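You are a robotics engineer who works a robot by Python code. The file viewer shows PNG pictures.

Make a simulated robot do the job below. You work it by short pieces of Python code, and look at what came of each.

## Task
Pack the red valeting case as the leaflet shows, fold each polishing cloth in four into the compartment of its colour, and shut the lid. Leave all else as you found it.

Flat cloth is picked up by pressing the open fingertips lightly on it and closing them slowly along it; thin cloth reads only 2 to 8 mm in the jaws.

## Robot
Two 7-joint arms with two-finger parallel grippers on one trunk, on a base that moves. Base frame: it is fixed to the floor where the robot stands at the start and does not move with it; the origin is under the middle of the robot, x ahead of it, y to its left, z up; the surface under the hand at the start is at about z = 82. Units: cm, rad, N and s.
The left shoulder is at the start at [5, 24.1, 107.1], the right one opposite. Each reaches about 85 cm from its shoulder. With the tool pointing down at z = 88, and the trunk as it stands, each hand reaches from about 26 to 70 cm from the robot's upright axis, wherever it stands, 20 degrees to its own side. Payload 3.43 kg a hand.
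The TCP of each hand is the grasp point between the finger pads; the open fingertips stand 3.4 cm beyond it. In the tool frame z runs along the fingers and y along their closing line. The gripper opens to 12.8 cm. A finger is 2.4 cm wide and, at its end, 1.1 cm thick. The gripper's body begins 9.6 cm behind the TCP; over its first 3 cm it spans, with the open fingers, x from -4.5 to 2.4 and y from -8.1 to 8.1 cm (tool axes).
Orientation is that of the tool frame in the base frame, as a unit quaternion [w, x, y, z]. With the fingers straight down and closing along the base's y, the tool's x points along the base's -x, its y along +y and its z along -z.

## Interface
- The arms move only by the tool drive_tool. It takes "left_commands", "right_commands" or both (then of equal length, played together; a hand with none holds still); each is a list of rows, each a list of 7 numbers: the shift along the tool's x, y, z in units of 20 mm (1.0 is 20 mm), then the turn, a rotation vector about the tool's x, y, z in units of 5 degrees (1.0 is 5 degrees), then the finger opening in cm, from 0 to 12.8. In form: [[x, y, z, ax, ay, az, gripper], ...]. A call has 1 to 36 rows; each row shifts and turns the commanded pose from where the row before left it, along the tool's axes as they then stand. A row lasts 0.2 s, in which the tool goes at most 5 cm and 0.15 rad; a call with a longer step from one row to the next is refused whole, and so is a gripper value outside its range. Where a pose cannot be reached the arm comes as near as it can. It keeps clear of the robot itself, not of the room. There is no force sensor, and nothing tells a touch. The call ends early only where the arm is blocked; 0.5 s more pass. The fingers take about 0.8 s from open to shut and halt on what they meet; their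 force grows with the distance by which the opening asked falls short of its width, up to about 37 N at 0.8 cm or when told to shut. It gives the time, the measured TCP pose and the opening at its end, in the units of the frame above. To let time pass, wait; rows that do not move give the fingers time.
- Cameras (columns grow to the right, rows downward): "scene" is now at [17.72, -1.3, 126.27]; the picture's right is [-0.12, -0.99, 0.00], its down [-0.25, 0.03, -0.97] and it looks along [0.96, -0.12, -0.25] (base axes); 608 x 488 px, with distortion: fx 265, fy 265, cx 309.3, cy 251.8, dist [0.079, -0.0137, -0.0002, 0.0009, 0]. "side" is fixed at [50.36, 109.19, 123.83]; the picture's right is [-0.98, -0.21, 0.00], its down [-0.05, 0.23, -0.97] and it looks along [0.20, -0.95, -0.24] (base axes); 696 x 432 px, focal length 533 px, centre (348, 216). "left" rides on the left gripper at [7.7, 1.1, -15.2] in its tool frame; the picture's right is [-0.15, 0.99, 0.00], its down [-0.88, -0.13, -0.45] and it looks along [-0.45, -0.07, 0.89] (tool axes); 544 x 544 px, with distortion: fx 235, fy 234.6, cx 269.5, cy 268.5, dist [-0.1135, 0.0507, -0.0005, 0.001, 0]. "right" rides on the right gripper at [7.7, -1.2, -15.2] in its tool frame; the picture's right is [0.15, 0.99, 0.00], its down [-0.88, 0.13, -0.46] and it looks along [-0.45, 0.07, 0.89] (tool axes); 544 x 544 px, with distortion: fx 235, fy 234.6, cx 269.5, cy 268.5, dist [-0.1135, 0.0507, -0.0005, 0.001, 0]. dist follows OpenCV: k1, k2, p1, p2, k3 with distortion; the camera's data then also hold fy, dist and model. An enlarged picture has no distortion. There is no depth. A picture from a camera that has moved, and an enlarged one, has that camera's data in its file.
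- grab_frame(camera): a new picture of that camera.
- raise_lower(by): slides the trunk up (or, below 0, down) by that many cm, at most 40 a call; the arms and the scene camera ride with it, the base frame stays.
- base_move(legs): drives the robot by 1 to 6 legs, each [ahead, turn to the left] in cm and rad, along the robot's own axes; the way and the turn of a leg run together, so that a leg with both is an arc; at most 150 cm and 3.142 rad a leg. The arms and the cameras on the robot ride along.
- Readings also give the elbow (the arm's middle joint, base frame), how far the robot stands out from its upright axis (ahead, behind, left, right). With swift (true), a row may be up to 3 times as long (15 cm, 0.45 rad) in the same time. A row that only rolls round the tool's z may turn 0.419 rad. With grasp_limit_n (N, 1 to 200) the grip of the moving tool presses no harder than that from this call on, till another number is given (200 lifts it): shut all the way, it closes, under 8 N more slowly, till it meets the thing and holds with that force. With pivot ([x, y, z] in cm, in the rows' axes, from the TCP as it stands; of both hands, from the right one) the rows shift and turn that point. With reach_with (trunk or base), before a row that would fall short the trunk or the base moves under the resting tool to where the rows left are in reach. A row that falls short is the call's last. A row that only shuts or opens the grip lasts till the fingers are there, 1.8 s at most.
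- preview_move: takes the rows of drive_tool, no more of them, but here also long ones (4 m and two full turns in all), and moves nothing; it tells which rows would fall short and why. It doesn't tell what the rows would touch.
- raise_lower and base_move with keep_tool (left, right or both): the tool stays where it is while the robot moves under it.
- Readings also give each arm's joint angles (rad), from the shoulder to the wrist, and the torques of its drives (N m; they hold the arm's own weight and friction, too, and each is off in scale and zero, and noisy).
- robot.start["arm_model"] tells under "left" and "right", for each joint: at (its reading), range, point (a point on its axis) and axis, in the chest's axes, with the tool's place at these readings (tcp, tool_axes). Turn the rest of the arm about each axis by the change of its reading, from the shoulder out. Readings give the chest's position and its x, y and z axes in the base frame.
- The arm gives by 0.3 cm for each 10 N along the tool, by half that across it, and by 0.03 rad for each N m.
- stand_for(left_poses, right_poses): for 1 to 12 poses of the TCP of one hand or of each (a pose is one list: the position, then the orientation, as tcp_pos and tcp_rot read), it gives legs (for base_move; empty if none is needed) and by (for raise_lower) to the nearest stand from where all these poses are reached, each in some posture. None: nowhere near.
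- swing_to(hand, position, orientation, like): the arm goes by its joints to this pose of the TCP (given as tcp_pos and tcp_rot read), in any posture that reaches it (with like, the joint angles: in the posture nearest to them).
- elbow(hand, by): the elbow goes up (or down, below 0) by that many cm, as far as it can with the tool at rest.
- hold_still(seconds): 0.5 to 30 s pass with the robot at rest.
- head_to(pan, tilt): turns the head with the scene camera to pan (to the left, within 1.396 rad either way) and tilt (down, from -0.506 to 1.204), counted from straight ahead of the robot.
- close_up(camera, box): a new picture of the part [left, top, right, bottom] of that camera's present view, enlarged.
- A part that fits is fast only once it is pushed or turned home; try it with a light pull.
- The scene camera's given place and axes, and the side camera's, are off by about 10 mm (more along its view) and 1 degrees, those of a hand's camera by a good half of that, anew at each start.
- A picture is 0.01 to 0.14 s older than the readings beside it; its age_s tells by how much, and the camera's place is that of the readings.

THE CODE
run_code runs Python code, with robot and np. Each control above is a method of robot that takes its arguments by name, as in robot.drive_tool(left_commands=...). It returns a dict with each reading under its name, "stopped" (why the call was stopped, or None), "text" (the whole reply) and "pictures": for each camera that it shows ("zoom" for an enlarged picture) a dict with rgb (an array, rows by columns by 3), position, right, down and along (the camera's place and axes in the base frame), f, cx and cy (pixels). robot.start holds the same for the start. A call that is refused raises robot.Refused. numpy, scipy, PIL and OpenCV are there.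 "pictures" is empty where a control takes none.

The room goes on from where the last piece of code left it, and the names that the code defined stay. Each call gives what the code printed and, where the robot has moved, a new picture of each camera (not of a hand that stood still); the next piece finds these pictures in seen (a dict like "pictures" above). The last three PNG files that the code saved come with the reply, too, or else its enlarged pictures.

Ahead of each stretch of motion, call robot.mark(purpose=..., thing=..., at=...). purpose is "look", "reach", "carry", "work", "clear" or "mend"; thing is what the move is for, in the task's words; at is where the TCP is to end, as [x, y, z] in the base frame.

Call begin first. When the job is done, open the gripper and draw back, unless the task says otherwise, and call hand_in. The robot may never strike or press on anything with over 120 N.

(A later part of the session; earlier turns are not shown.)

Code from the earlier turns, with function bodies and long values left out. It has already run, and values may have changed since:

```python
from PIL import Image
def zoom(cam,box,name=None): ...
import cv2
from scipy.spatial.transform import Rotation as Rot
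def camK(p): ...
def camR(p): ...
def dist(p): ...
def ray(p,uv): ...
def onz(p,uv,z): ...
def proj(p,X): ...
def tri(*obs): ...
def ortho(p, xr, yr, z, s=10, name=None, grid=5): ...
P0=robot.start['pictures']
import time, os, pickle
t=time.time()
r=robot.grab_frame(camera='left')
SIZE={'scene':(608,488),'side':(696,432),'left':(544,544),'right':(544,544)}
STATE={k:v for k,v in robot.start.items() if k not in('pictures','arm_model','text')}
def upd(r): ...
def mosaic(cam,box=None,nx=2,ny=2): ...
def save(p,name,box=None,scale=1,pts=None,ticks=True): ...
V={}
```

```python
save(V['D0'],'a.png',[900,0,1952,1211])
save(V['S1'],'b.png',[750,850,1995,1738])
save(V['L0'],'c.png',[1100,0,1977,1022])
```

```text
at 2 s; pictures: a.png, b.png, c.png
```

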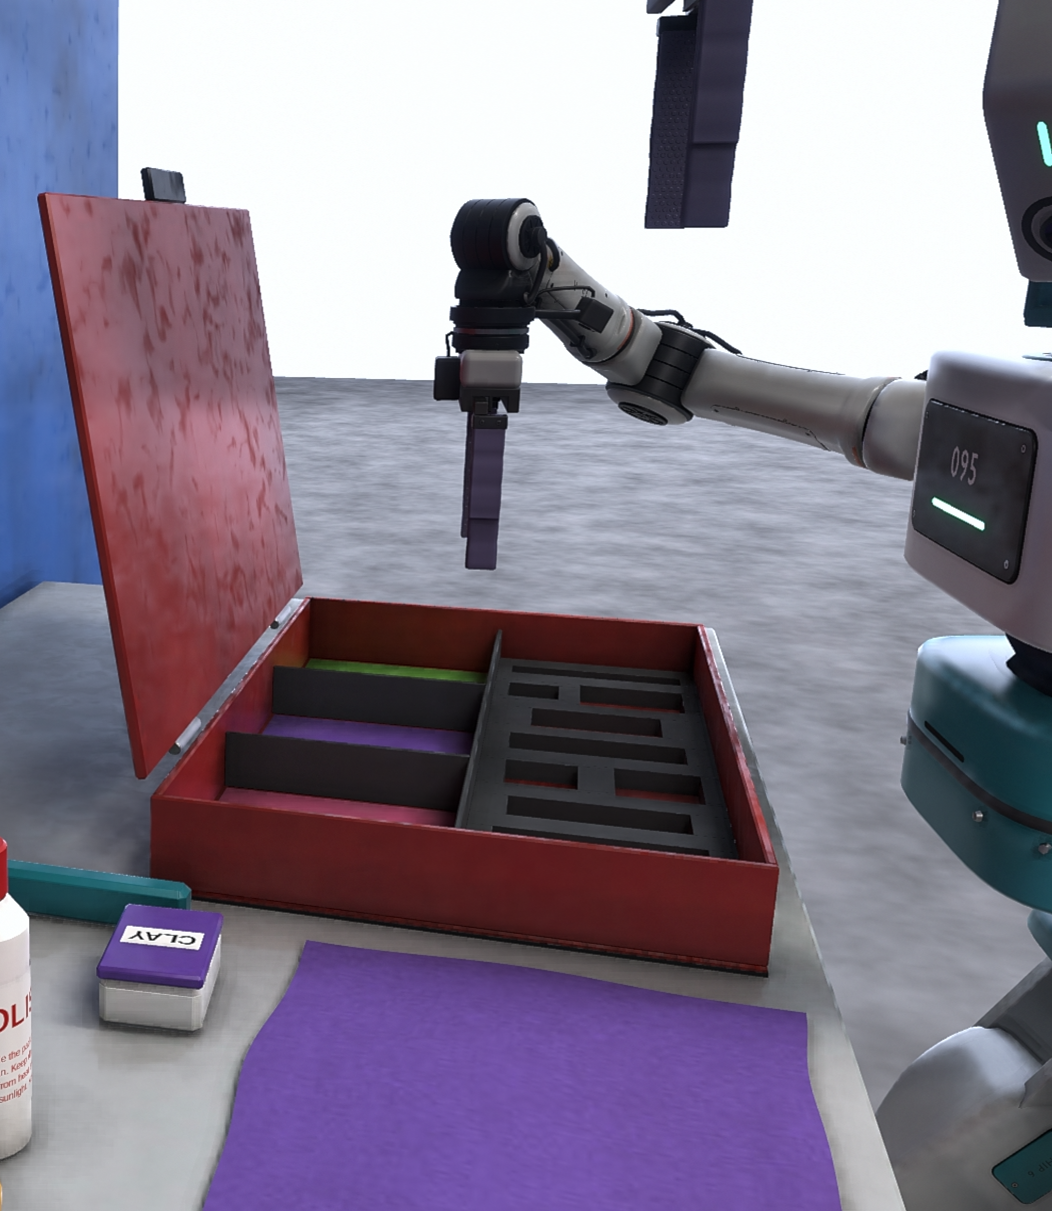

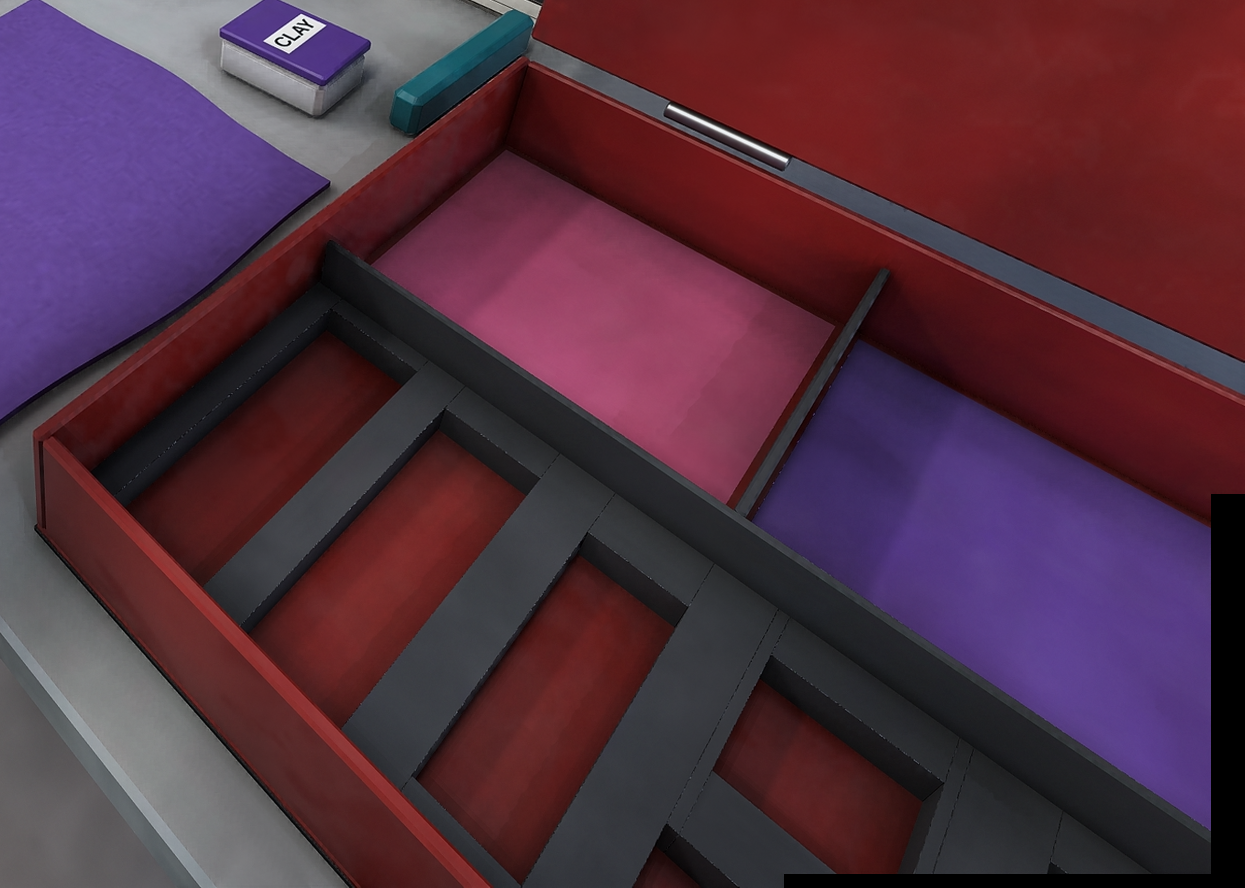

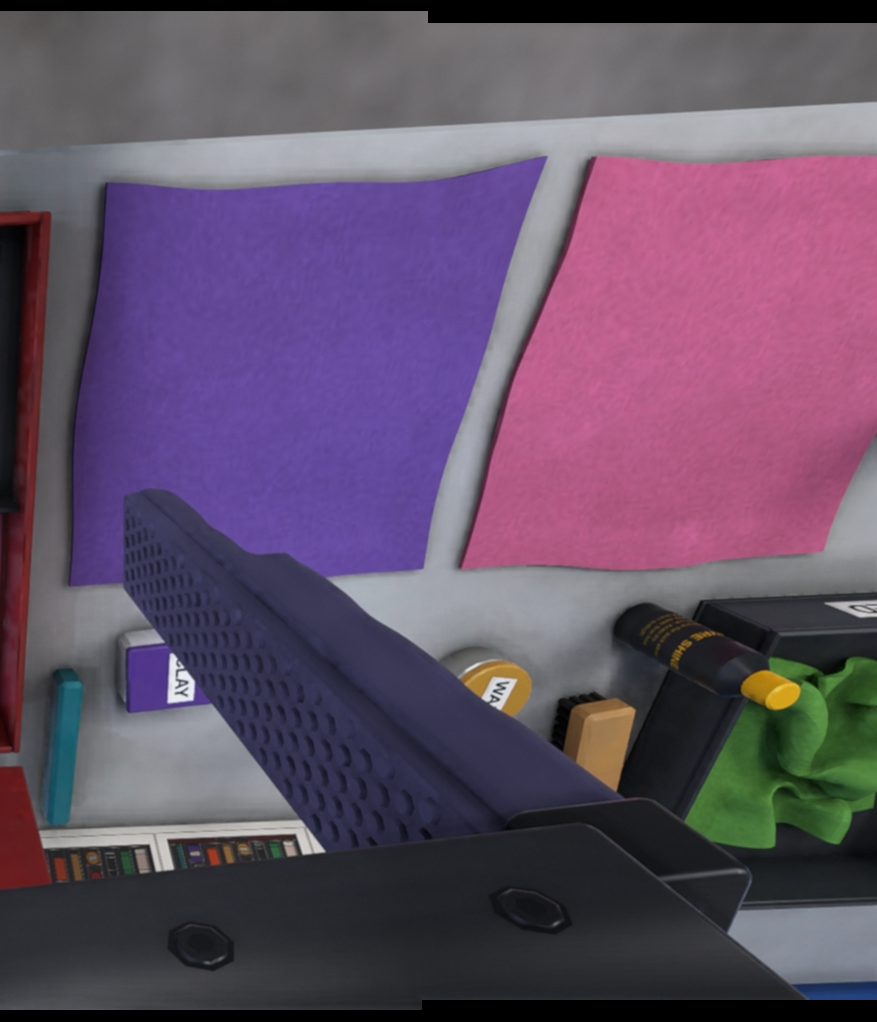

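```python
from scipy.optimize import least_squares
OBS=[]
def add(view,d,off=(0,0),sc=1,sig=1.5):
    for k,(u,v) in d.items():
        OBS.append((view,k,np.array([(u+.5)/sc-.5+off[0],(v+.5)/sc-.5+off[1]]),sig/min(sc,1)))
def pk(name,**c): return {name+'.'+k:v for k,v in c.items()}
add('R0',{**pk('stick',nr=(335,163),nl=(411,187),fr=(269,686),fl=(329,702)),**pk('clay',nr=(494,221),nl=(684,283),fr=(433,540),fl=(600,586)),
 **pk('leath',nr=(446,603),nl=(560,634),fr=(420,725),fl=(529,753)),**pk('sponge',nr=(728,388),nl=(872,434),fr=(625,715),fl=(751,749)),
 **pk('brush',nr=(956,400),nl=(1069,437),fr=(790,801),fl=(883,826)),**pk('wax',nr=(1145,435),nl=(1303,486),fr=(1051,634),fl=(1196,674)),
 **pk('app',nr=(1019,710),nl=(1143,744),fr=(950,843),fl=(1066,874)),**pk('tyre',nr=(1340,546),nl=(1434,575),fr=(1133,878),fl=(1215,900)),
 **pk('sham',fr=(1254,929),fl=(1343,953)),**pk('pol',fr=(1372,979),fl=(1466,1001)),'top.fl':(1293,1400)})
add('L0',{**pk('stick',nr=(273,292),nl=(306,290),fr=(357,511),fl=(385,510)),**pk('clay',nr=(348,290),nl=(440,286),fr=(392,423),fl=(479,420)),
 **pk('leath',nr=(416,451),nl=(475,448),fr=(435,508),fl=(492,506)),**pk('sponge',nr=(485,319),nl=(562,315),fr=(528,474),fl=(599,471)),
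 **pk('brush',nr=(591,287),nl=(653,284),fr=(635,490),fl=(692,487)),**pk('wax',nr=(691,270),nl=(784,265),fr=(707,369),fl=(797,365)),
 **pk('app',nr=(720,409),nl=(797,406),fr=(732,485),fl=(805,482)),**pk('tyre',nr=(825,284),nl=(884,281),fr=(844,472),fl=(898,470)),
 **pk('sham',nr=(922,266),nl=(992,263),fr=(933,478),fl=(996,476)),**pk('pol',nr=(1024,248),nl=(1097,245),fr=(1024,484),fl=(1092,482)),
 **pk('top',nr=(153,265),nl=(1151,212),fl=(1119,751),fr=(379,781))})
add('L0',{**pk('purple',nr=(107,183),nl=(547,156),fl=(424,569),fr=(70,585)),**pk('pink',nr=(594,157),fr=(462,569),fl=(824,551))},off=(1100,0))
add('D0',{**pk('top',fl=(151,796),nl=(778,866),nr=(703,625),fr=(304,598)),'bot.nl':(768,975),**pk('leath',fr=(510,682),nr=(559,686),fl=(509,695),nl=(558,699)),
 **pk('clay',fr=(581,686),nr=(681,694),fl=(580,703),nl=(683,712)),**pk('sponge',fr=(533,709),nr=(660,720),fl=(531,726),nl=(661,737)),
 **pk('brush',fr=(511,733),nr=(684,748),fl=(509,747),nl=(686,763)),**pk('app',fr=(506,760),nr=(577,766),fl=(504,781),nl=(576,787)),
 **pk('wax',fr=(615,769),nr=(699,777),fl=(614,796),nl=(703,804)),**pk('tyre',fr=(508,796),nr=(690,814),fl=(506,814),nl=(693,834)),**pk('purple',fr=(307,941),nr=(806,1013))},off=(900,0),sig=2)
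add('S1',{**pk('top',nl=(34,432),fl=(529,55)),'bot.nl':(35,531),**pk('pol',fl=(332,308),fr=(418,371)),**pk('sham',fl=(446,408),fr=(541,477)),
 **pk('tyre',fl=(587,532),fr=(688,606),nl=(412,776)),**pk('app',fl=(773,654),fr=(944,783),nl=(713,770)),'wax.fl':(668,824),'purple.fr':(330,183)},off=(750,850))
add('S1',{**pk('purple',nr=(415,789),fl=(471,509),nl=(257,606)),**pk('pink',nr=(247,588),fr=(457,498),fl=(347,430))},sc=0.6)
# gripper points: name '@hand:x,ysign,yextra,z'
add('D0',{'@right:0,1,0.9,3.4':(481,569),'@left:0,1,0.9,3.4':(706.5,227)},off=(900,0),sig=2.5)
add('S1',{'@left:0,1,0,3.4':(710.5,86.5)},sc=0.6,sig=3)
add('L0',{'@left:1.15,1,0,3.35':(1224,494),'@left:-1.15,1,0,3.35':(1226,590),'@left:1.15,-1,0,3.35':(669,577),'@left:-1.15,-1,0,3.35':(697,660)},sig=4)
add('L0',{'@right:0,1,0.9,3.4':(507,609.5),'@right:0,-1,0,3.4':(286.5,640)},sig=3)
add('R0',{'@right:1.15,-1,0,3.35':(222,874),'@right:-1.15,-1,0,3.35':(224,958),'@right:1.15,1,0,3.35':(727,945),'@right:-1.15,1,0,3.35':(705,1020)},sig=4)
def q2R(q): return Rot.from_quat([q[1],q[2],q[3],q[0]]).as_matrix()
def R2q(R):
    q=Rot.from_matrix(R).as_quat(); return [float(q[3]),float(q[0]),float(q[1]),float(q[2])]
POCK=['pol','sham','tyre','wax','app','brush','sponge','clay','leath','stick','top']
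PAR={'case':np.array([24.,-5,-0.09]),'zf':np.array([85.]),'zt':np.array([90.])}
for c in SIZE: PAR['d_'+c]=np.zeros(6)
def Rz(a): return np.array([[np.cos(a),-np.sin(a),0],[np.sin(a),np.cos(a),0],[0,0,1]])
def C2W(P,par=None):
    c=(par or PAR)['case']; return np.asarray(P,float)@Rz(c[2]).T+np.array([c[0],c[1],0])
def W2C(P,par=None):
    c=(par or PAR)['case']; return (np.asarray(P,float)-np.array([c[0],c[1],0]))@Rz(c[2])
def corr(p,par=None,view=None):
    par=par or PAR
    R=camR(p).T; U,_,Vt=np.linalg.svd(R);R=U@Vt; o=np.array(p['position'],float)
    d=par['d_'+p['cam']]
    o=o+R@d[:3];R=R@Rot.from_rotvec(d[3:]).as_matrix()
    if view is not None and 'n_'+view in par:
        n=par['n_'+view];o=o+n[:3];R=Rot.from_rotvec(n[3:]).as_matrix()@R
    q=dict(p);q.update(position=o,right=R[:,0],down=R[:,1],along=R[:,2]);return q
def CV(view): return corr(V[view],view=view)
def point(name,view,par):
    if name[0]=='@':
        h,s=name[1:].split(':');x,sg,ex,z=[float(a) for a in s.split(',')];st=V[view]['state']
        return np.array(st[h+'_tcp_pos'])+q2R(st[h+'_tcp_rot'])@np.array([x,sg*(st[h+'_width']/2+ex),z])
    a,_,b=name.partition('.')
    if a in POCK:
        r=par['p_'+a];return C2W([r[0 if b[0]=='n' else 1],r[2 if b[1]=='r' else 3],par['zt' if a=='top' else 'zf'][0]],par)
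    return par['x_'+name]
def BA(verbose=True):
    for view,name,uv,s in OBS:
        if 'n_'+view not in PAR: PAR['n_'+view]=np.zeros(6)
        a=name.partition('.')[0]
        if name[0]!='@' and a not in POCK and 'x_'+name not in PAR:
            ob=[(CV(v),u) for v,n,u,_ in OBS if n==name]
            PAR['x_'+name]=tri(*ob)[0] if len(ob)>1 else onz(ob[0][0],ob[0][1],82)
    keys=list(PAR);sz=[len(PAR[k]) for k in keys];ix=np.cumsum([0]+sz)
    def unp(x): return {k:x[ix[i]:ix[i+1]] for i,k in enumerate(keys)}
    views=sorted({o[0] for o in OBS})
    def res(x,raw=False):
        par=unp(x);cs={v:corr(V[v],par,v) for v in views};out=[]
        for view,name,uv,s in OBS:
            p=cs[view];Xc=camR(p)@(point(name,view,par)-p['position'])
            e=np.array([p['f']*Xc[0]/Xc[2]+p['cx'],p['f']*Xc[1]/Xc[2]+p['cy']])-uv
            out.append(e if raw else e/s)
        if raw: return out
        for k in keys:
            if k[:2]=='d_':
                s=0.6 if k[2:] in('left','right') else 1.0
                out.append(par[k]/np.array([.6*s,.6*s,.9*s,.011*s,.011*s,.011*s]))
            if k[:2]=='n_':
                s=0.02 if V[k[2:]]['cam']=='side' else 1
                out.append(par[k]/np.array([.07,.07,.07,.0015,.0015,.0015])/s)
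        out.append([par['p_top'][0]*100,par['p_top'][3]*100])
        zs=[par[k][2] for k in keys if k.startswith('x_purple.') or k.startswith('x_pink.')]
        out.append((np.array(zs)-np.mean(zs))/0.05)
        return np.concatenate(out)
    s=least_squares(res,np.concatenate([PAR[k] for k in keys]),loss='soft_l1',f_scale=2,x_scale='jac',max_nfev=25)
    PAR.update({k:v.copy() for k,v in unp(s.x).items()})
    cov=np.linalg.pinv(s.jac.T@s.jac);sd=unp(np.sqrt(np.diag(cov)))
    if verbose:
        e=res(s.x,True)
        for v in views: print(v,'rms',np.sqrt(np.mean([np.sum(x**2) for x,o in zip(e,OBS) if o[0]==v])).round(2),'n',PAR['n_'+v][:3],np.degrees(PAR['n_'+v][3:]))
        for x,o in zip(e,OBS):
            if np.linalg.norm(x)>2.5*o[3]: print('  big',o[0],o[1],x)
        for k in keys:
            if k[:2]=='d_': print(k,PAR[k][:3],np.degrees(PAR[k][3:]),'sd',sd[k][:3],np.degrees(sd[k][3:]))
        print('case',PAR['case'][:2],np.degrees(PAR['case'][2]),'sd',sd['case'][:2],np.degrees(sd['case'][2]),'zf',PAR['zf'],sd['zf'],'zt',PAR['zt'])
    return sd
PAR['case']=np.array([28.5,23,-0.09])
for a in POCK:
    z=90 if a=='top' else 85
    pts={n.partition('.')[2]:W2C(onz(V['L0'],uv,z)) for v,n,uv,s in OBS if v=='L0' and n.partition('.')[0]==a}
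    PAR['p_'+a]=np.array([pts['nl'][0],pts['fl'][0],pts['nr'][1],pts['nl'][1]])
t=time.time();sd=BA();print(time.time()-t)
for a in POCK:
    r=PAR['p_'+a];print(a,r,'size',(r[1]-r[0]).round(2),(r[3]-r[2]).round(2),'ctr',np.array([(r[1]+r[0])/2,(r[3]+r[2])/2]))
for k in PAR:
    if k[:2]=='x_': print(k,PAR[k],W2C(PAR[k]))
```

```text
D0 rms 3.26 n [-0. -0. -0.] [0. 0. 0.]
L0 rms 2.52 n [ 0.07 -0.06 -0.  ] [0.01 0.02 0.05]
R0 rms 4.73 n [0.08 0.07 0.08] [-0.09  0.07 -0.06]
S1 rms 2.09 n [-0.04 -0.09  0.02] [-0.02 -0.07 -0.08]
  big R0 pol.fl [-3.79 -0.94]
  big L0 top.nl [-7.97 -4.62]
  big D0 top.fl [ 9.22 -7.45]
  big D0 top.nl [ 5.88 -4.19]
  big S1 top.nl [0.84 6.05]
  big D0 @right:0,1,0.9,3.4 [-5.79  4.62]
  big R0 @right:-1.15,-1,0,3.35 [-6.83  8.64]
  big R0 @right:1.15,1,0,3.35 [-14.85   7.36]
  big R0 @right:-1.15,1,0,3.35 [-15.89   9.13]
d_scene [ 0.14 -0.01 -1.18] [0.08 0.38 0.04] sd [0.13 0.17 0.14] [0.2  0.21 0.17]
d_side [-0.06  0.27  1.11] [-0.1  -0.41 -0.42] sd [0.34 0.26 0.45] [0.12 0.15 0.19]
d_left [-0.14  0.19  0.26] [ 0.05  0.06 -0.22] sd [0.11 0.11 0.13] [0.15 0.15 0.16]
d_right [ 0.24  0.19 -1.29] [ 0.61  0.77 -0.03] sd [0.14 0.13 0.16] [0.18 0.18 0.17]
case [28.72 22.97] -5.126269696765909 sd [0.14 0.14] 0.15814301657112914 zf [84.78] [0.17] zt [89.46]
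17.837267875671387
pol [ 1.85 16.73 -6.33 -1.6 ] size 14.88 4.72 ctr [ 9.29 -3.97]
sham [  2.53  16.01 -12.68  -8.3 ] size 13.48 4.38 ctr [  9.27 -10.49]
tyre [  3.2   15.26 -18.87 -15.07] size 12.06 3.8 ctr [  9.23 -16.97]
wax [  2.04   7.98 -27.12 -21.21] size 5.94 5.91 ctr [  5.01 -24.16]
app [ 10.57  15.75 -26.76 -21.59] size 5.17 5.18 ctr [ 13.16 -24.18]
brush [  2.68  15.7  -33.64 -29.64] size 13.02 4.0 ctr [  9.19 -31.64]
sponge [  4.14  14.2  -40.83 -35.85] size 10.07 4.97 ctr [  9.17 -38.34]
clay [  2.05  10.38 -48.95 -43.05] size 8.33 5.9 ctr [  6.22 -46.  ]
leath [ 12.17  16.31 -48.1  -43.96] size 4.14 4.14 ctr [ 14.24 -46.03]
stick [  1.93  16.28 -53.69 -51.51] size 14.36 2.18 ctr [  9.11 -52.6 ]
top [  0.01  36.28 -56.51   0.01] size 36.27 56.52 ctr [ 18.14 -28.25]
x_purple.nr [28.02 28.29 82.8 ] [-1.17  5.24 82.8 ]
x_purple.nl [30.29 55.01 82.75] [-1.3  32.05 82.75]
x_purple.fl [57.1  52.17 82.75] [25.66 31.63 82.75]
x_purple.fr [54.78 25.54 82.77] [25.73  4.89 82.77]
x_pink.nr [30.79 57.92 82.76] [-1.06 34.99 82.76]
x_pink.fr [57.52 55.06 82.76] [25.82 34.54 82.76]
x_pink.fl [59.79 81.65 82.75] [25.71 61.22 82.75]
x_bot.nl [28.81 23.35 82.62] [ 0.06  0.39 82.62]
at 2 s; pictures: none, as the robot has not moved
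```

```python
def s1(u,v): return ((u+.5)/.6-.5,(v+.5)/.6-.5)
print('leg foot',W2C(onz(CV('S1'),s1(232,738),0)))
print('table corner',W2C(onz(CV('S1'),s1(77,412),82.5)),'far corner',W2C(onz(CV('S1'),s1(452,324),82.5)))
print('edge',W2C(onz(CV('L0'),(300,193),82.5)),W2C(onz(CV('L0'),(1900,106),82.5)))
print('right end',W2C(onz(CV('D0'),(1612,629),82.5)),W2C(onz(CV('D0'),(943,583),82.5)))
print('R0 leg',[W2C(onz(CV('R0'),(612,25),z)) for z in(0,30,60)])
print('wheel',[onz(CV('R0'),(1010,140),z) for z in(5,10)])
for n,uv in dict(sham=(272,445),tyre=(421,445),pol=(552,488)).items(): print(n,W2C(onz(CV('S1'),s1(*uv),82.5)))
save(V['S1'],'a.png',[380,500,1000,880],scale=2)
save(V['S1'],'b.png',[850,600,1400,1020],scale=2)
save(V['D0'],'c.png',[500,700,1200,1211],scale=1.7)
```

```text
leg foot [-0.57 93.23 -0.  ]
table corner [-3.29 96.97 82.5 ] far corner [72.18 95.59 82.5 ]
edge [ -3.53 -51.37  82.5 ] [-3.15 46.56 82.5 ]
right end [ -3.8  -84.18  82.5 ] [ 72.26 -81.52  82.5 ]
R0 leg [array([-41.5 , -45.39,   0.  ]), array([-27.74, -45.9 ,  30.  ]), array([-13.97, -46.41,  60.  ])]
wheel [array([-12.7 ,  22.27,   5.  ]), array([-10.5 ,  20.14,  10.  ])]
sham [15.03 64.76 82.5 ]
tyre [31.26 50.2  82.5 ]
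pol [36.77 28.69 82.5 ]
at 2 s; pictures: a.png, b.png, c.png
```

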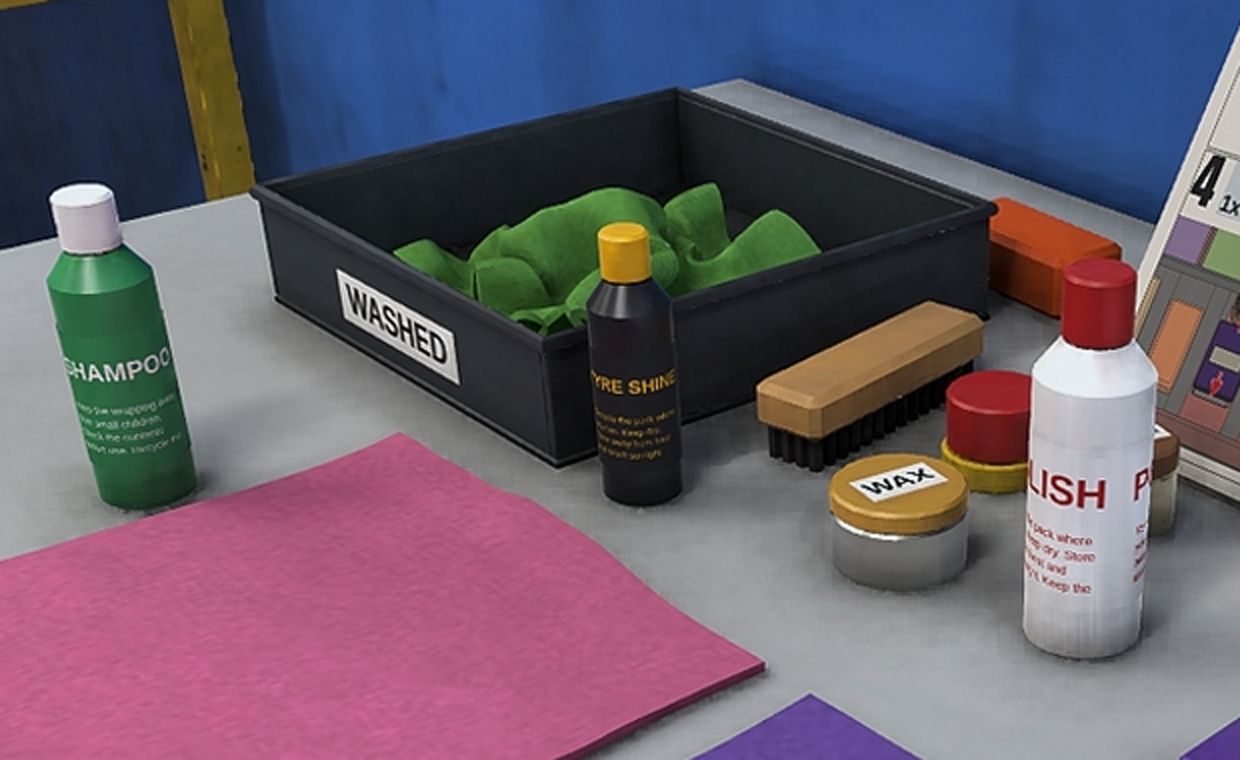

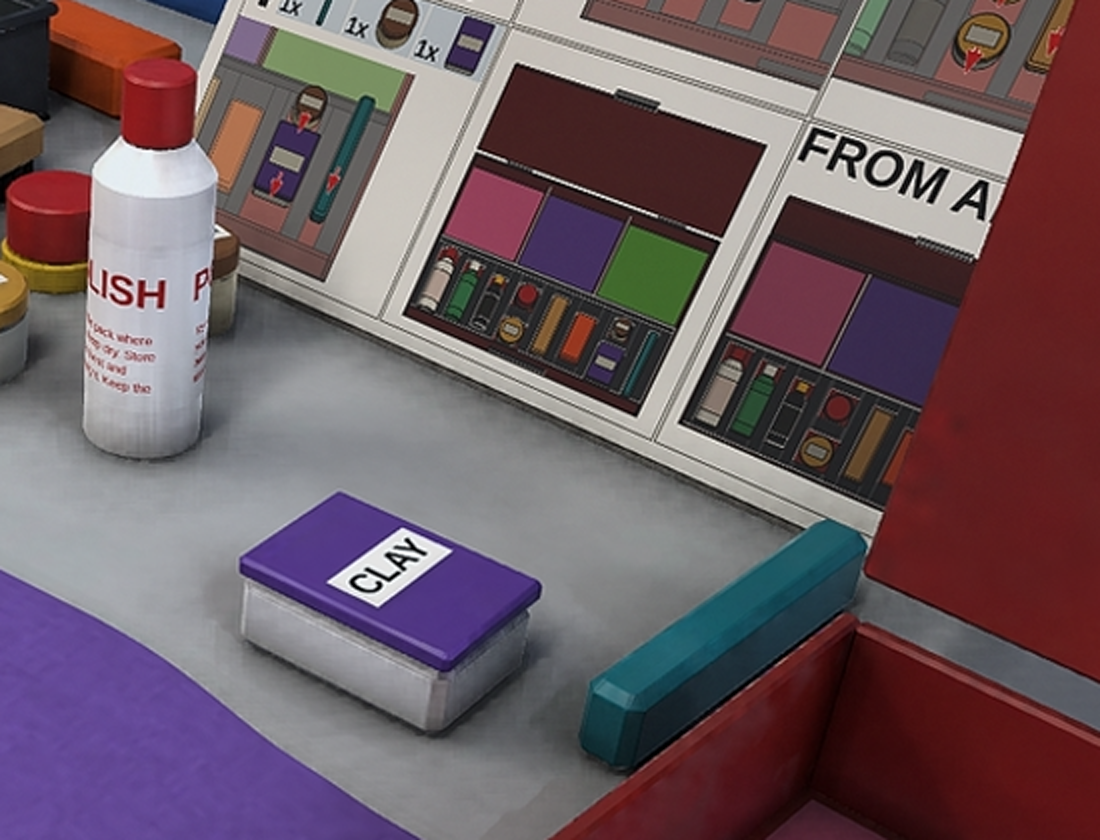

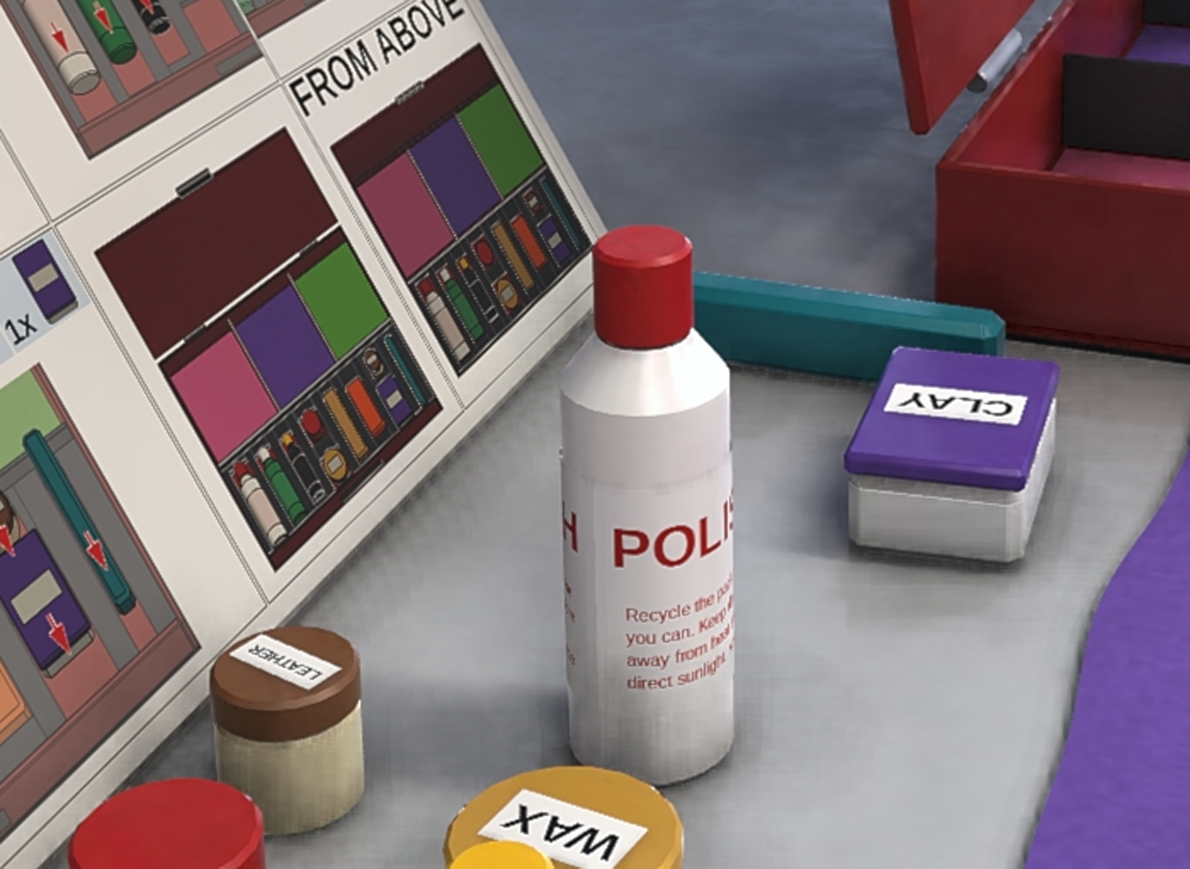

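```python
AM=robot.start['arm_model']
def rod(a,t):
    K=np.array([[0,-a[2],a[1]],[a[2],0,-a[0]],[-a[1],a[0],0]]);return np.eye(3)+np.sin(t)*K+(1-np.cos(t))*K@K
ARM={}
for h in AM:
    m=AM[h];ax=np.array(m['axis'],float);ax/=np.linalg.norm(ax,axis=1)[:,None]
    ARM[h]=dict(at=np.array(m['at']),rng=np.array(m['range']),pt=np.array(m['point'],float),ax=ax,tcp=np.array(m['tcp'],float),R=Rot.from_matrix(np.array(m['tool_axes']).T).as_matrix())
def fk(h,q):
    m=ARM[h];R=np.eye(3);t=np.zeros(3);pts=[];axs=[]
    for i in range(7):
        pts.append(R@m['pt'][i]+t);axs.append(R@m['ax'][i])
        Ri=rod(m['ax'][i],q[i]-m['at'][i]);t=t+R@(m['pt'][i]-Ri@m['pt'][i]);R=R@Ri
    return R@m['tcp']+t,R@m['R'],np.array(pts),np.array(axs)
def chest(st=None):
    st=st or STATE;return np.array(st['chest position'],float),Rz(st['robot x, y, heading'][2])
def ik(h,p,R,q0,ch=None,it=60,null=0.0):
    cp,cR=ch or chest();p=cR.T@(np.array(p)-cp);R=cR.T@R;q=np.array(q0,float);rg=ARM[h]['rng'];mid=rg.mean(1);hf=(rg[:,1]-rg[:,0])/2
    for k in range(it):
        x,Rx,pts,axs=fk(h,q)
        e=np.r_[(p-x)/25,Rot.from_matrix(R@Rx.T).as_rotvec()]
        if np.linalg.norm(e)<1e-4 and (null==0 or k>it//2): break
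        J=np.vstack([np.cross(axs,x-pts).T/25,axs.T]);free=np.ones(7,bool)
        for _ in range(3):
            Jf=J*free;Ji=Jf.T@np.linalg.inv(Jf@Jf.T+1e-3*np.eye(6));dq=Ji@e
            if null and k<it//2: dq+=(np.eye(7)-Ji@Jf)@(-null*((q-mid)/hf)**5*free)
            dq*=min(1,0.3/max(1e-9,np.abs(dq).max()))
            bad=((q+dq<rg[:,0])|(q+dq>rg[:,1]))&free
            if not bad.any(): break
            free&=~bad
        q=np.clip(q+dq,rg[:,0],rg[:,1])
    x,Rx,pts,axs=fk(h,q)
    return q,np.linalg.norm(p-x)+25*np.linalg.norm(Rot.from_matrix(R@Rx.T).as_rotvec()),cR@pts[3]+cp
def margin(h,q):
    rg=ARM[h]['rng'];return np.minimum(q-rg[:,0],rg[:,1]-q).min()
def RC(): return Rz(PAR['case'][2])
def ori(az,down,roll=0,flip=False):
    # case frame. tool z points along azimuth az (deg), pitched down by 'down' deg; camera on top/far side unless flip
    a,d=np.radians([az,down]);z=np.array([np.cos(a)*np.cos(d),np.sin(a)*np.cos(d),-np.sin(d)]);x=np.array([np.cos(a)*np.sin(d),np.sin(a)*np.sin(d),np.cos(d)])
    if flip: x=-x
    return np.array([x,np.cross(z,x),z]).T@Rz(np.radians(roll))
def tcpC(h,st=None):
    st=st or STATE;return W2C(st[h+'_tcp_pos']),RC().T@q2R(st[h+'_tcp_rot'])
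def CC(view):
    p=CV(view) if isinstance(view,str) else corr(view);q=dict(p);q['position']=W2C(p['position'])
    for k in('right','down','along'): q[k]=RC().T@p[k]
    return q
S=CC('S1');D=CC('D0');L=CC('L0')
a=lambda u,v:((u+.5)/2-.5+380,(v+.5)/2-.5+500)
b=lambda u,v:((u+.5)/2-.5+850,(v+.5)/2-.5+600)
c=lambda u,v:((u+.5)/1.7-.5+500,(v+.5)/1.7-.5+700)
print('pol top',tri((S,a(1100,270)),(D,c(643,243))))
print('tyre top',tri((S,a(623,231)),(L,(1100+783,695))))
print('wax',tri((S,a(898,481)),(D,c(563,831))))
print('leath',[onz(D,c(285,661),z) for z in (86,86.5,87)])
for n,uv1,uv2 in [('far-l',b(340,491),c(843,463)),('far-r',b(544,585),c(896,347)),('near-r',b(446,662),c(1061,362)),('near-l',b(238,560),c(1026,482))]: print('clay',n,tri((S,uv1),(D,uv2)))
print('stick near top',tri((S,b(617,690)),(D,c(992,313))))
def cyl(p,e1,e2,X):
    o,d1=ray(p,e1);_,d2=ray(p,e2);return np.linalg.norm(X-o)*np.arccos(d1@d2)
print('pol dia',cyl(D,c(561,450),c(732,450),np.array([36.8,28.7,92])))
```

```text
pol top (array([37.18, 28.91, 97.04]), [0.13, 0.13])
tyre top (array([30.98, 49.53, 94.23]), [0.1, 0.1])
wax (array([35.69, 38.08, 85.88]), [0.19, 0.19])
leath [array([45.72, 33.6 , 86.  ]), array([45.3 , 34.31, 86.5 ]), array([44.88, 35.02, 87.  ])]
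clay far-l (array([35.11, 17.61, 85.57]), [0.03, 0.03])
clay far-r (array([35.64,  9.5 , 85.7 ]), [0.14, 0.14])
clay near-r (array([29.97,  9.04, 85.77]), [0.17, 0.17])
clay near-l (array([29.37, 17.11, 85.6 ]), [0.05, 0.05])
stick near top (array([33.3 ,  5.05, 85.32]), [0.22, 0.22])
pol dia 4.548750003243146
at 2 s; pictures: none, as the robot has not moved
```

```python
ZT=82.5
def pc(n):
    r=PAR['p_'+n];return np.array([(r[0]+r[1])/2,(r[2]+r[3])/2])
def ikC(h,p,R,q0,ch=None,**k): return ik(h,C2W(p),RC()@R,q0,ch,**k)
rng=np.random.default_rng(0)
def sols(h,p,R,ch=None,n=12):
    out=[]
    for i in range(n):
        q0=rng.uniform(ARM[h]['rng'][:,0],ARM[h]['rng'][:,1])*0.8
        q,e,el=ikC(h,p,R,q0,ch,it=80,null=0.15)
        if e<0.1 and not any(np.abs(q-o[0]).max()<0.4 for o in out): out.append((q,W2C(el),margin(h,q)))
    return sorted(out,key=lambda o:-o[2])
B={'tyre':(31.0,49.7,11.7,42),'sham':(15.0,64.8,13.1,58),'pol':(37.1,28.9,14.5,20)}
for dz in (0,10):
    cp,cR=chest();ch=(cp+[0,0,dz],cR);print('dz',dz)
    for n,(u,v,H,az) in B.items():
        R=ori(az,15);G=np.array([u,v,ZT+0.47*H]);p=G-2.6*R[:,2]
        for nm,pp,RR in [('pre',p-9*R[:,2],R),('grasp',p,R),('preplace',np.r_[pc(n),95],ori(0,105)),('place',np.r_[pc(n),88.5],ori(0,105))]:
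            for q,el,m in sols('left',pp,RR,ch,6)[:2]: print(n,nm,q,'elbow',el,round(m,2))
```

```text
dz 0
tyre pre [ 0.01  1.1   0.07  1.77  0.03 -0.89 -2.01] elbow [-24.08  26.82  93.28] 0.75
tyre pre [-0.64  1.83  0.12  1.77  0.   -0.87 -1.06] elbow [-19.86  29.38 112.69] 0.52
tyre grasp [ 0.6   1.16 -0.6   1.31  0.03 -0.65 -1.83] elbow [-17.35  27.73  97.06] 1.17
tyre grasp [ 1.16  1.28 -1.44  1.31  0.02 -0.65 -1.45] elbow [-16.42  28.99 103.19] 1.13
tyre preplace [ 1.87  0.36 -1.59  1.69  2.1  -1.7  -1.88] elbow [  3.79  10.71 115.79] 0.31
tyre place [ 1.9   0.35 -1.83  1.74 -1.04  1.47  1.2 ] elbow [  3.76  10.31 116.4 ] 0.53
sham pre [-0.55  1.11  0.66  1.7   0.08 -0.84 -1.97] elbow [-31.52  26.71  95.43] 0.6
sham pre [ 1.01  0.12  1.42  1.7  -0.02 -0.93  2.12] elbow [ 1.75  7.02 91.24] 0.52
sham grasp [-0.02  1.26  0.07  1.22  0.08 -0.59 -1.86] elbow [-24.54  28.66  97.84] 1.13
sham grasp [ 1.11  0.33  1.48  1.22 -0.02 -0.67  2.03] elbow [ 0.82 13.31 94.49] 0.73
sham preplace [ 1.91  0.55 -1.65  1.78 -1.03  1.72  1.15] elbow [  0.89  15.81 116.15] 0.29
sham place [ 1.71  0.57 -1.61  1.83  1.94 -1.67 -1.96] elbow [  1.84  16.34 110.98] 0.33
pol pre [ 1.38  1.46 -1.67  2.04 -0.02 -0.84 -1.48] elbow [-21.03  29.98 105.96] 0.47
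pol pre [ 0.56 -0.24  0.77  2.04  0.18 -1.18  2.45] elbow [-5.95 -5.37 82.07] 0.16
pol grasp [ 1.73 -0.28  2.13  1.66 -0.1  -0.99  1.11] elbow [  6.87  -5.1  110.9 ] 0.12
pol preplace [ 2.    0.72 -1.78  1.82 -1.02  1.72  0.99] elbow [ -2.91  19.88 117.16] 0.29
pol place [ 1.95  0.71 -1.91  1.87 -1.1   1.55  0.98] elbow [ -2.32  19.93 115.69] 0.46
pol place [-0.92  2.55  0.87  1.87 -0.9   1.34  0.84] elbow [ -3.24  16.91 122.29] 0.01
dz 10
tyre pre [ 0.21  1.26 -0.58  1.61 -0.27 -0.82 -1.36] elbow [-22.47  28.5  107.39] 0.91
tyre pre [ 1.01  1.38 -1.58  1.61 -0.25 -0.88 -1.07] elbow [-19.66  29.57 112.98] 0.91
tyre grasp [ 0.53  1.01 -0.65  1.1  -0.32 -0.52 -1.53] elbow [-15.82  25.5  102.91] 1.06
tyre grasp [ 1.05  1.14 -1.58  1.1  -0.29 -0.61 -1.02] elbow [-13.28  27.37 109.8 ] 0.99
tyre preplace [ 1.74  0.37 -1.75  1.75 -1.19  1.51  1.25] elbow [  4.68  10.88 121.71] 0.5
tyre preplace [ 1.59  0.38 -1.58  1.75  1.84 -1.64 -1.85] elbow [  4.89  11.22 117.88] 0.37
tyre place [ 1.5   0.37 -1.67  1.73 -1.41  1.53  1.26] elbow [  4.9   11.   114.91] 0.47
tyre place [ 1.47  0.37 -1.64  1.73  1.71 -1.56 -1.88] elbow [  4.81  11.04 114.16] 0.45
sham pre [ 0.62  1.61 -1.31  1.54 -0.22 -0.85 -0.87] elbow [-25.54  30.06 116.77] 0.96
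sham pre [ 1.27  0.17  1.94  1.54  0.22 -0.85  1.38] elbow [  4.3    8.53 107.6 ] 0.57
sham grasp [ 1.    1.35 -1.68  1.   -0.26 -0.57 -0.81] elbow [-19.03  29.37 112.27] 0.89
sham grasp [ 0.93  0.36  1.58  1.    0.3  -0.49  1.8 ] elbow [ -2.22  13.94 100.38] 0.77
sham preplace [ 1.66  0.57 -1.66  1.84 -1.27  1.62  1.17] elbow [  1.99  16.39 119.36] 0.39
sham place [ 1.61  0.54 -1.81  1.82 -1.35  1.46  1.14] elbow [  2.43  15.85 117.84] 0.55
sham place [ 1.46  0.56 -1.62  1.82  1.69 -1.59 -1.98] elbow [  1.97  16.27 113.98] 0.42
pol pre [-0.02  0.91 -0.16  1.89 -0.17 -0.68 -2.01] elbow [-24.27  23.42  97.93] 0.62
pol pre [ 0.34 -0.24  0.77  1.89  0.38 -0.89  2.36] elbow [-11.59  -5.84  89.  ] 0.16
pol grasp [ 0.43  0.92 -0.58  1.49 -0.23 -0.54 -1.82] elbow [-16.25  23.9  100.1 ] 1.02
pol grasp [ 1.17  1.11 -1.7   1.49 -0.37 -0.68 -1.09] elbow [-11.96  27.11 110.84] 0.86
pol preplace [ 1.7   0.75 -1.71  1.88 -1.27  1.63  1.03] elbow [ -1.62  20.73 119.96] 0.38
pol preplace [-0.99  2.57  0.84  1.88 -0.96  1.26  0.85] elbow [ -2.1   16.7  130.88] 0.0
pol place [ 1.43  0.75 -1.58  1.86  1.66 -1.63 -2.11] elbow [ -1.66  20.67 113.69] 0.37
at 2 s; pictures: none, as the robot has not moved
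```

```python
cp,cR=chest();ch=(cp+[0,0,10],cR)
R=ori(42,20);p=np.array([18.5,38.4,99.])
q,e,el=ikC('left',p,R,[1.3,1.3,-1.7,1.7,-0.25,-0.9,-1.07],ch);print(q,e,W2C(el))
q0=np.array(STATE['left_joint angles'])
for s in np.linspace(0,1,11):
    x,Rx,pts,axs=fk('left',q0+(q-q0)*s);print(round(s,1),W2C(cR@x+ch[0]),'wrist',W2C(cR@pts[5]+ch[0]),'elbow',W2C(cR@pts[3]+ch[0]))
qpre=q
```

```text
[ 1.37  1.61 -1.72  1.98  0.08 -0.97 -1.41] 0.00025445999927559197 [-25.7   30.05 116.73]
0.0 [  7.96 -11.23 137.5 ] wrist [  7.95 -11.21 161.1 ] elbow [-14.36   2.77 146.59]
0.1 [ 14.14 -13.18 133.4 ] wrist [ 13.34  -5.94 155.85] elbow [-10.88   7.51 144.2 ]
0.2 [ 19.51 -14.74 130.55] wrist [ 17.36  -1.03 149.64] elbow [ -8.22  12.04 140.79]
0.3 [ 24.62 -14.73 128.65] wrist [ 19.89   3.51 142.86] elbow [ -6.63  16.23 136.66]
0.4 [ 29.63 -12.32 126.91] wrist [ 20.89   7.67 135.9 ] elbow [ -6.27  19.99 132.13]
0.5 [ 34.11  -7.19 124.4 ] wrist [ 20.41  11.44 129.1 ] elbow [ -7.2   23.23 127.6 ]
0.6 [ 37.17   0.46 120.5 ] wrist [ 18.57  14.8  122.8 ] elbow [ -9.36  25.9  123.45]
0.7 [ 37.73   9.93 115.16] wrist [ 15.55  17.73 117.25] elbow [-12.59  27.93 120.04]
0.8 [ 34.9   20.18 109.  ] wrist [ 11.59  20.19 112.69] elbow [-16.62  29.3  117.66]
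0.9 [ 28.36  30.04 103.17] wrist [  6.98  22.15 109.27] elbow [-21.12  30.   116.53]
1.0 [18.5 38.4 99. ] wrist [  2.02  23.56 107.07] elbow [-25.7   30.05 116.73]
at 2 s; pictures: none, as the robot has not moved
```

```python
def slerp(A,B,s): return A@Rot.from_rotvec(Rot.from_matrix(A.T@B).as_rotvec()*s).as_matrix()
def ang(A,B): return np.linalg.norm(Rot.from_matrix(A.T@B).as_rotvec())
def WP(p,R=None,w=None,v=4.0,r=4.0): return dict(p=np.array(p,float),R=R,w=w,v=v,r=r)
def lerp(a,b,s): return (a[0]+(b[0]-a[0])*s,slerp(a[1],b[1],s),a[2]+(b[2]-a[2])*s)
def fine(start,wps):
    K=[start]
    for w in wps: K.append((w['p'],K[-1][1] if w['R'] is None else w['R'],K[-1][2] if w['w'] is None else w['w']))
    Ls=[max(np.linalg.norm(b[0]-a[0]),ang(a[1],b[1])*30,1e-3) for a,b in zip(K,K[1:])]
    out=[(K[0],wps[0]['v'])]
    for i in range(len(wps)):
        r0=0 if i==0 else min(wps[i-1]['r'],Ls[i-1]/2,Ls[i]/2);r1=0 if i==len(wps)-1 else min(wps[i]['r'],Ls[i]/2,Ls[i+1]/2)
        s0,s1=r0/Ls[i],1-r1/Ls[i];n=max(2,int((s1-s0)*Ls[i]/0.25))
        out+=[(lerp(K[i],K[i+1],s),wps[i]['v']) for s in np.linspace(s0,s1,n+1)[1:]]
        if r1>0:
            A=lerp(K[i],K[i+1],s1);Bz=lerp(K[i+1],K[i+2],r1/Ls[i+1])
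            out+=[(lerp(lerp(A,K[i+1],s),lerp(K[i+1],Bz,s),s),wps[i]['v']*(1-s)+wps[i+1]['v']*s) for s in np.linspace(0,1,max(3,int(r1*8)))[1:]]
    return out
def timed(F,acc=1.5,n=None):
    ds=np.array([max(np.linalg.norm(b[0][0]-a[0][0]),ang(a[0][1],b[0][1])*30,1e-6) for a,b in zip(F,F[1:])])
    v=np.array([f[1] for f in F],float);v[0]=v[-1]=min(0.5,v[0],v[-1])
    for i in range(1,len(v)): v[i]=min(v[i],np.sqrt(v[i-1]**2+2*acc*ds[i-1]))
    for i in range(len(v)-2,-1,-1): v[i]=min(v[i],np.sqrt(v[i+1]**2+2*acc*ds[i]))
    T=np.r_[0,np.cumsum(ds*2/(v[1:]+v[:-1]))];n=n or max(1,int(np.ceil(T[-1])));P=[]
    for t in np.linspace(0,T[-1],n+1)[1:]:
        i=min(np.searchsorted(T,t,'right')-1,len(T)-2);P.append(lerp(F[i][0],F[i+1][0],(t-T[i])/(T[i+1]-T[i])))
    return P
def torows(start,P):
    rows=[];a=start
    for b in P:
        rows.append([float(x) for x in np.r_[a[1].T@(b[0]-a[0])/2,np.degrees(Rot.from_matrix(a[1].T@b[1]).as_rotvec())/5,np.clip(b[2],0,12.8)]]);a=b
    return rows
GRIP={'left':12.8,'right':12.8};CMD={}
def cur(h):
    p,R=tcpC(h);return (p,R,GRIP[h])
def plan(h,wps,start=None,n=None):
    s=start or cur(h);P=timed(fine(s,wps),n=n);return torows(s,P),P
def rep(r,hs=('left','right')):
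    print('t',STATE['time_s'],'stopped:',r['stopped'],'| chest',W2C(STATE['chest position']),'head',np.degrees(STATE['robot x, y, heading'][2]-PAR['case'][2]).round(1))
    for h in hs:
        p,R=tcpC(h);s=''
        if h in CMD: s='err %s %s'%(p-CMD[h][0],np.degrees(Rot.from_matrix(R@CMD[h][1].T).as_rotvec()))
        print(h,p,'z',R[:,2],'x',R[:,0],'w',STATE[h+'_width'],s,'\n   q',np.array(STATE[h+'_joint angles']),'elb',W2C(STATE[h+'_elbow']),'tq',np.array(STATE[h+'_joint torques']))
def prev(**rows):
    r=robot.preview_move(**{h+'_commands':v for h,v in rows.items()});return r['text']
def go(h,wps,start=None,dry=False,**kw):
    rows,P=plan(h,wps,start)
    if dry: print(len(rows),'rows');print(prev(**{h:rows[:36]}));return
    for i in range(0,len(rows),36):
        r=upd(robot.drive_tool(**{h+'_commands':rows[i:i+36]},**kw))
        if r['stopped']: print(r['text']);break
    GRIP[h]=P[-1][2];CMD[h]=P[-1];rep(r,[h]);return r
def mark(purpose,thing,pC): robot.mark(purpose=purpose,thing=thing,at=[round(float(x),1) for x in C2W(pC)])
mark('reach','tyre shine bottle',[8,-11,137.5])
r=upd(robot.raise_lower(by=10));rep(r)
go('left',[WP([8,30,113],ori(200,90),7.0)],dry=True)
go('left',[WP([8,30,113],ori(225,90),7.0)],dry=True)
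```

```text
t 3.3 stopped: None | chest [-26.57 -25.42 117.09] head 5.1
left [  7.91 -11.15 137.38] z [ 0.  0. -1.] x [-1.   -0.09 -0.  ] w 12.78  
   q [ 2.87  0.14 -2.29  1.03 -0.33  2.01 -2.47] elb [-14.57   2.7  146.7 ] tq [ 9.98  0.64  1.88 -7.29 -0.06  0.07 -0.06]
right [ 20.05 -45.72 109.89] z [ 0.  0. -1.] x [-1.   -0.09 -0.  ] w 12.83  
   q [ 1.7   0.81 -1.21  1.72 -1.41  2.   -2.18] elb [  4.72 -68.22 120.55] tq [12.07 -2.24  5.92 -1.7   0.07  0.02 -0.13]
14 rows
every row is in reach
14 rows
every row is in reach
at 3 s; pictures: scene, right, left, side
```

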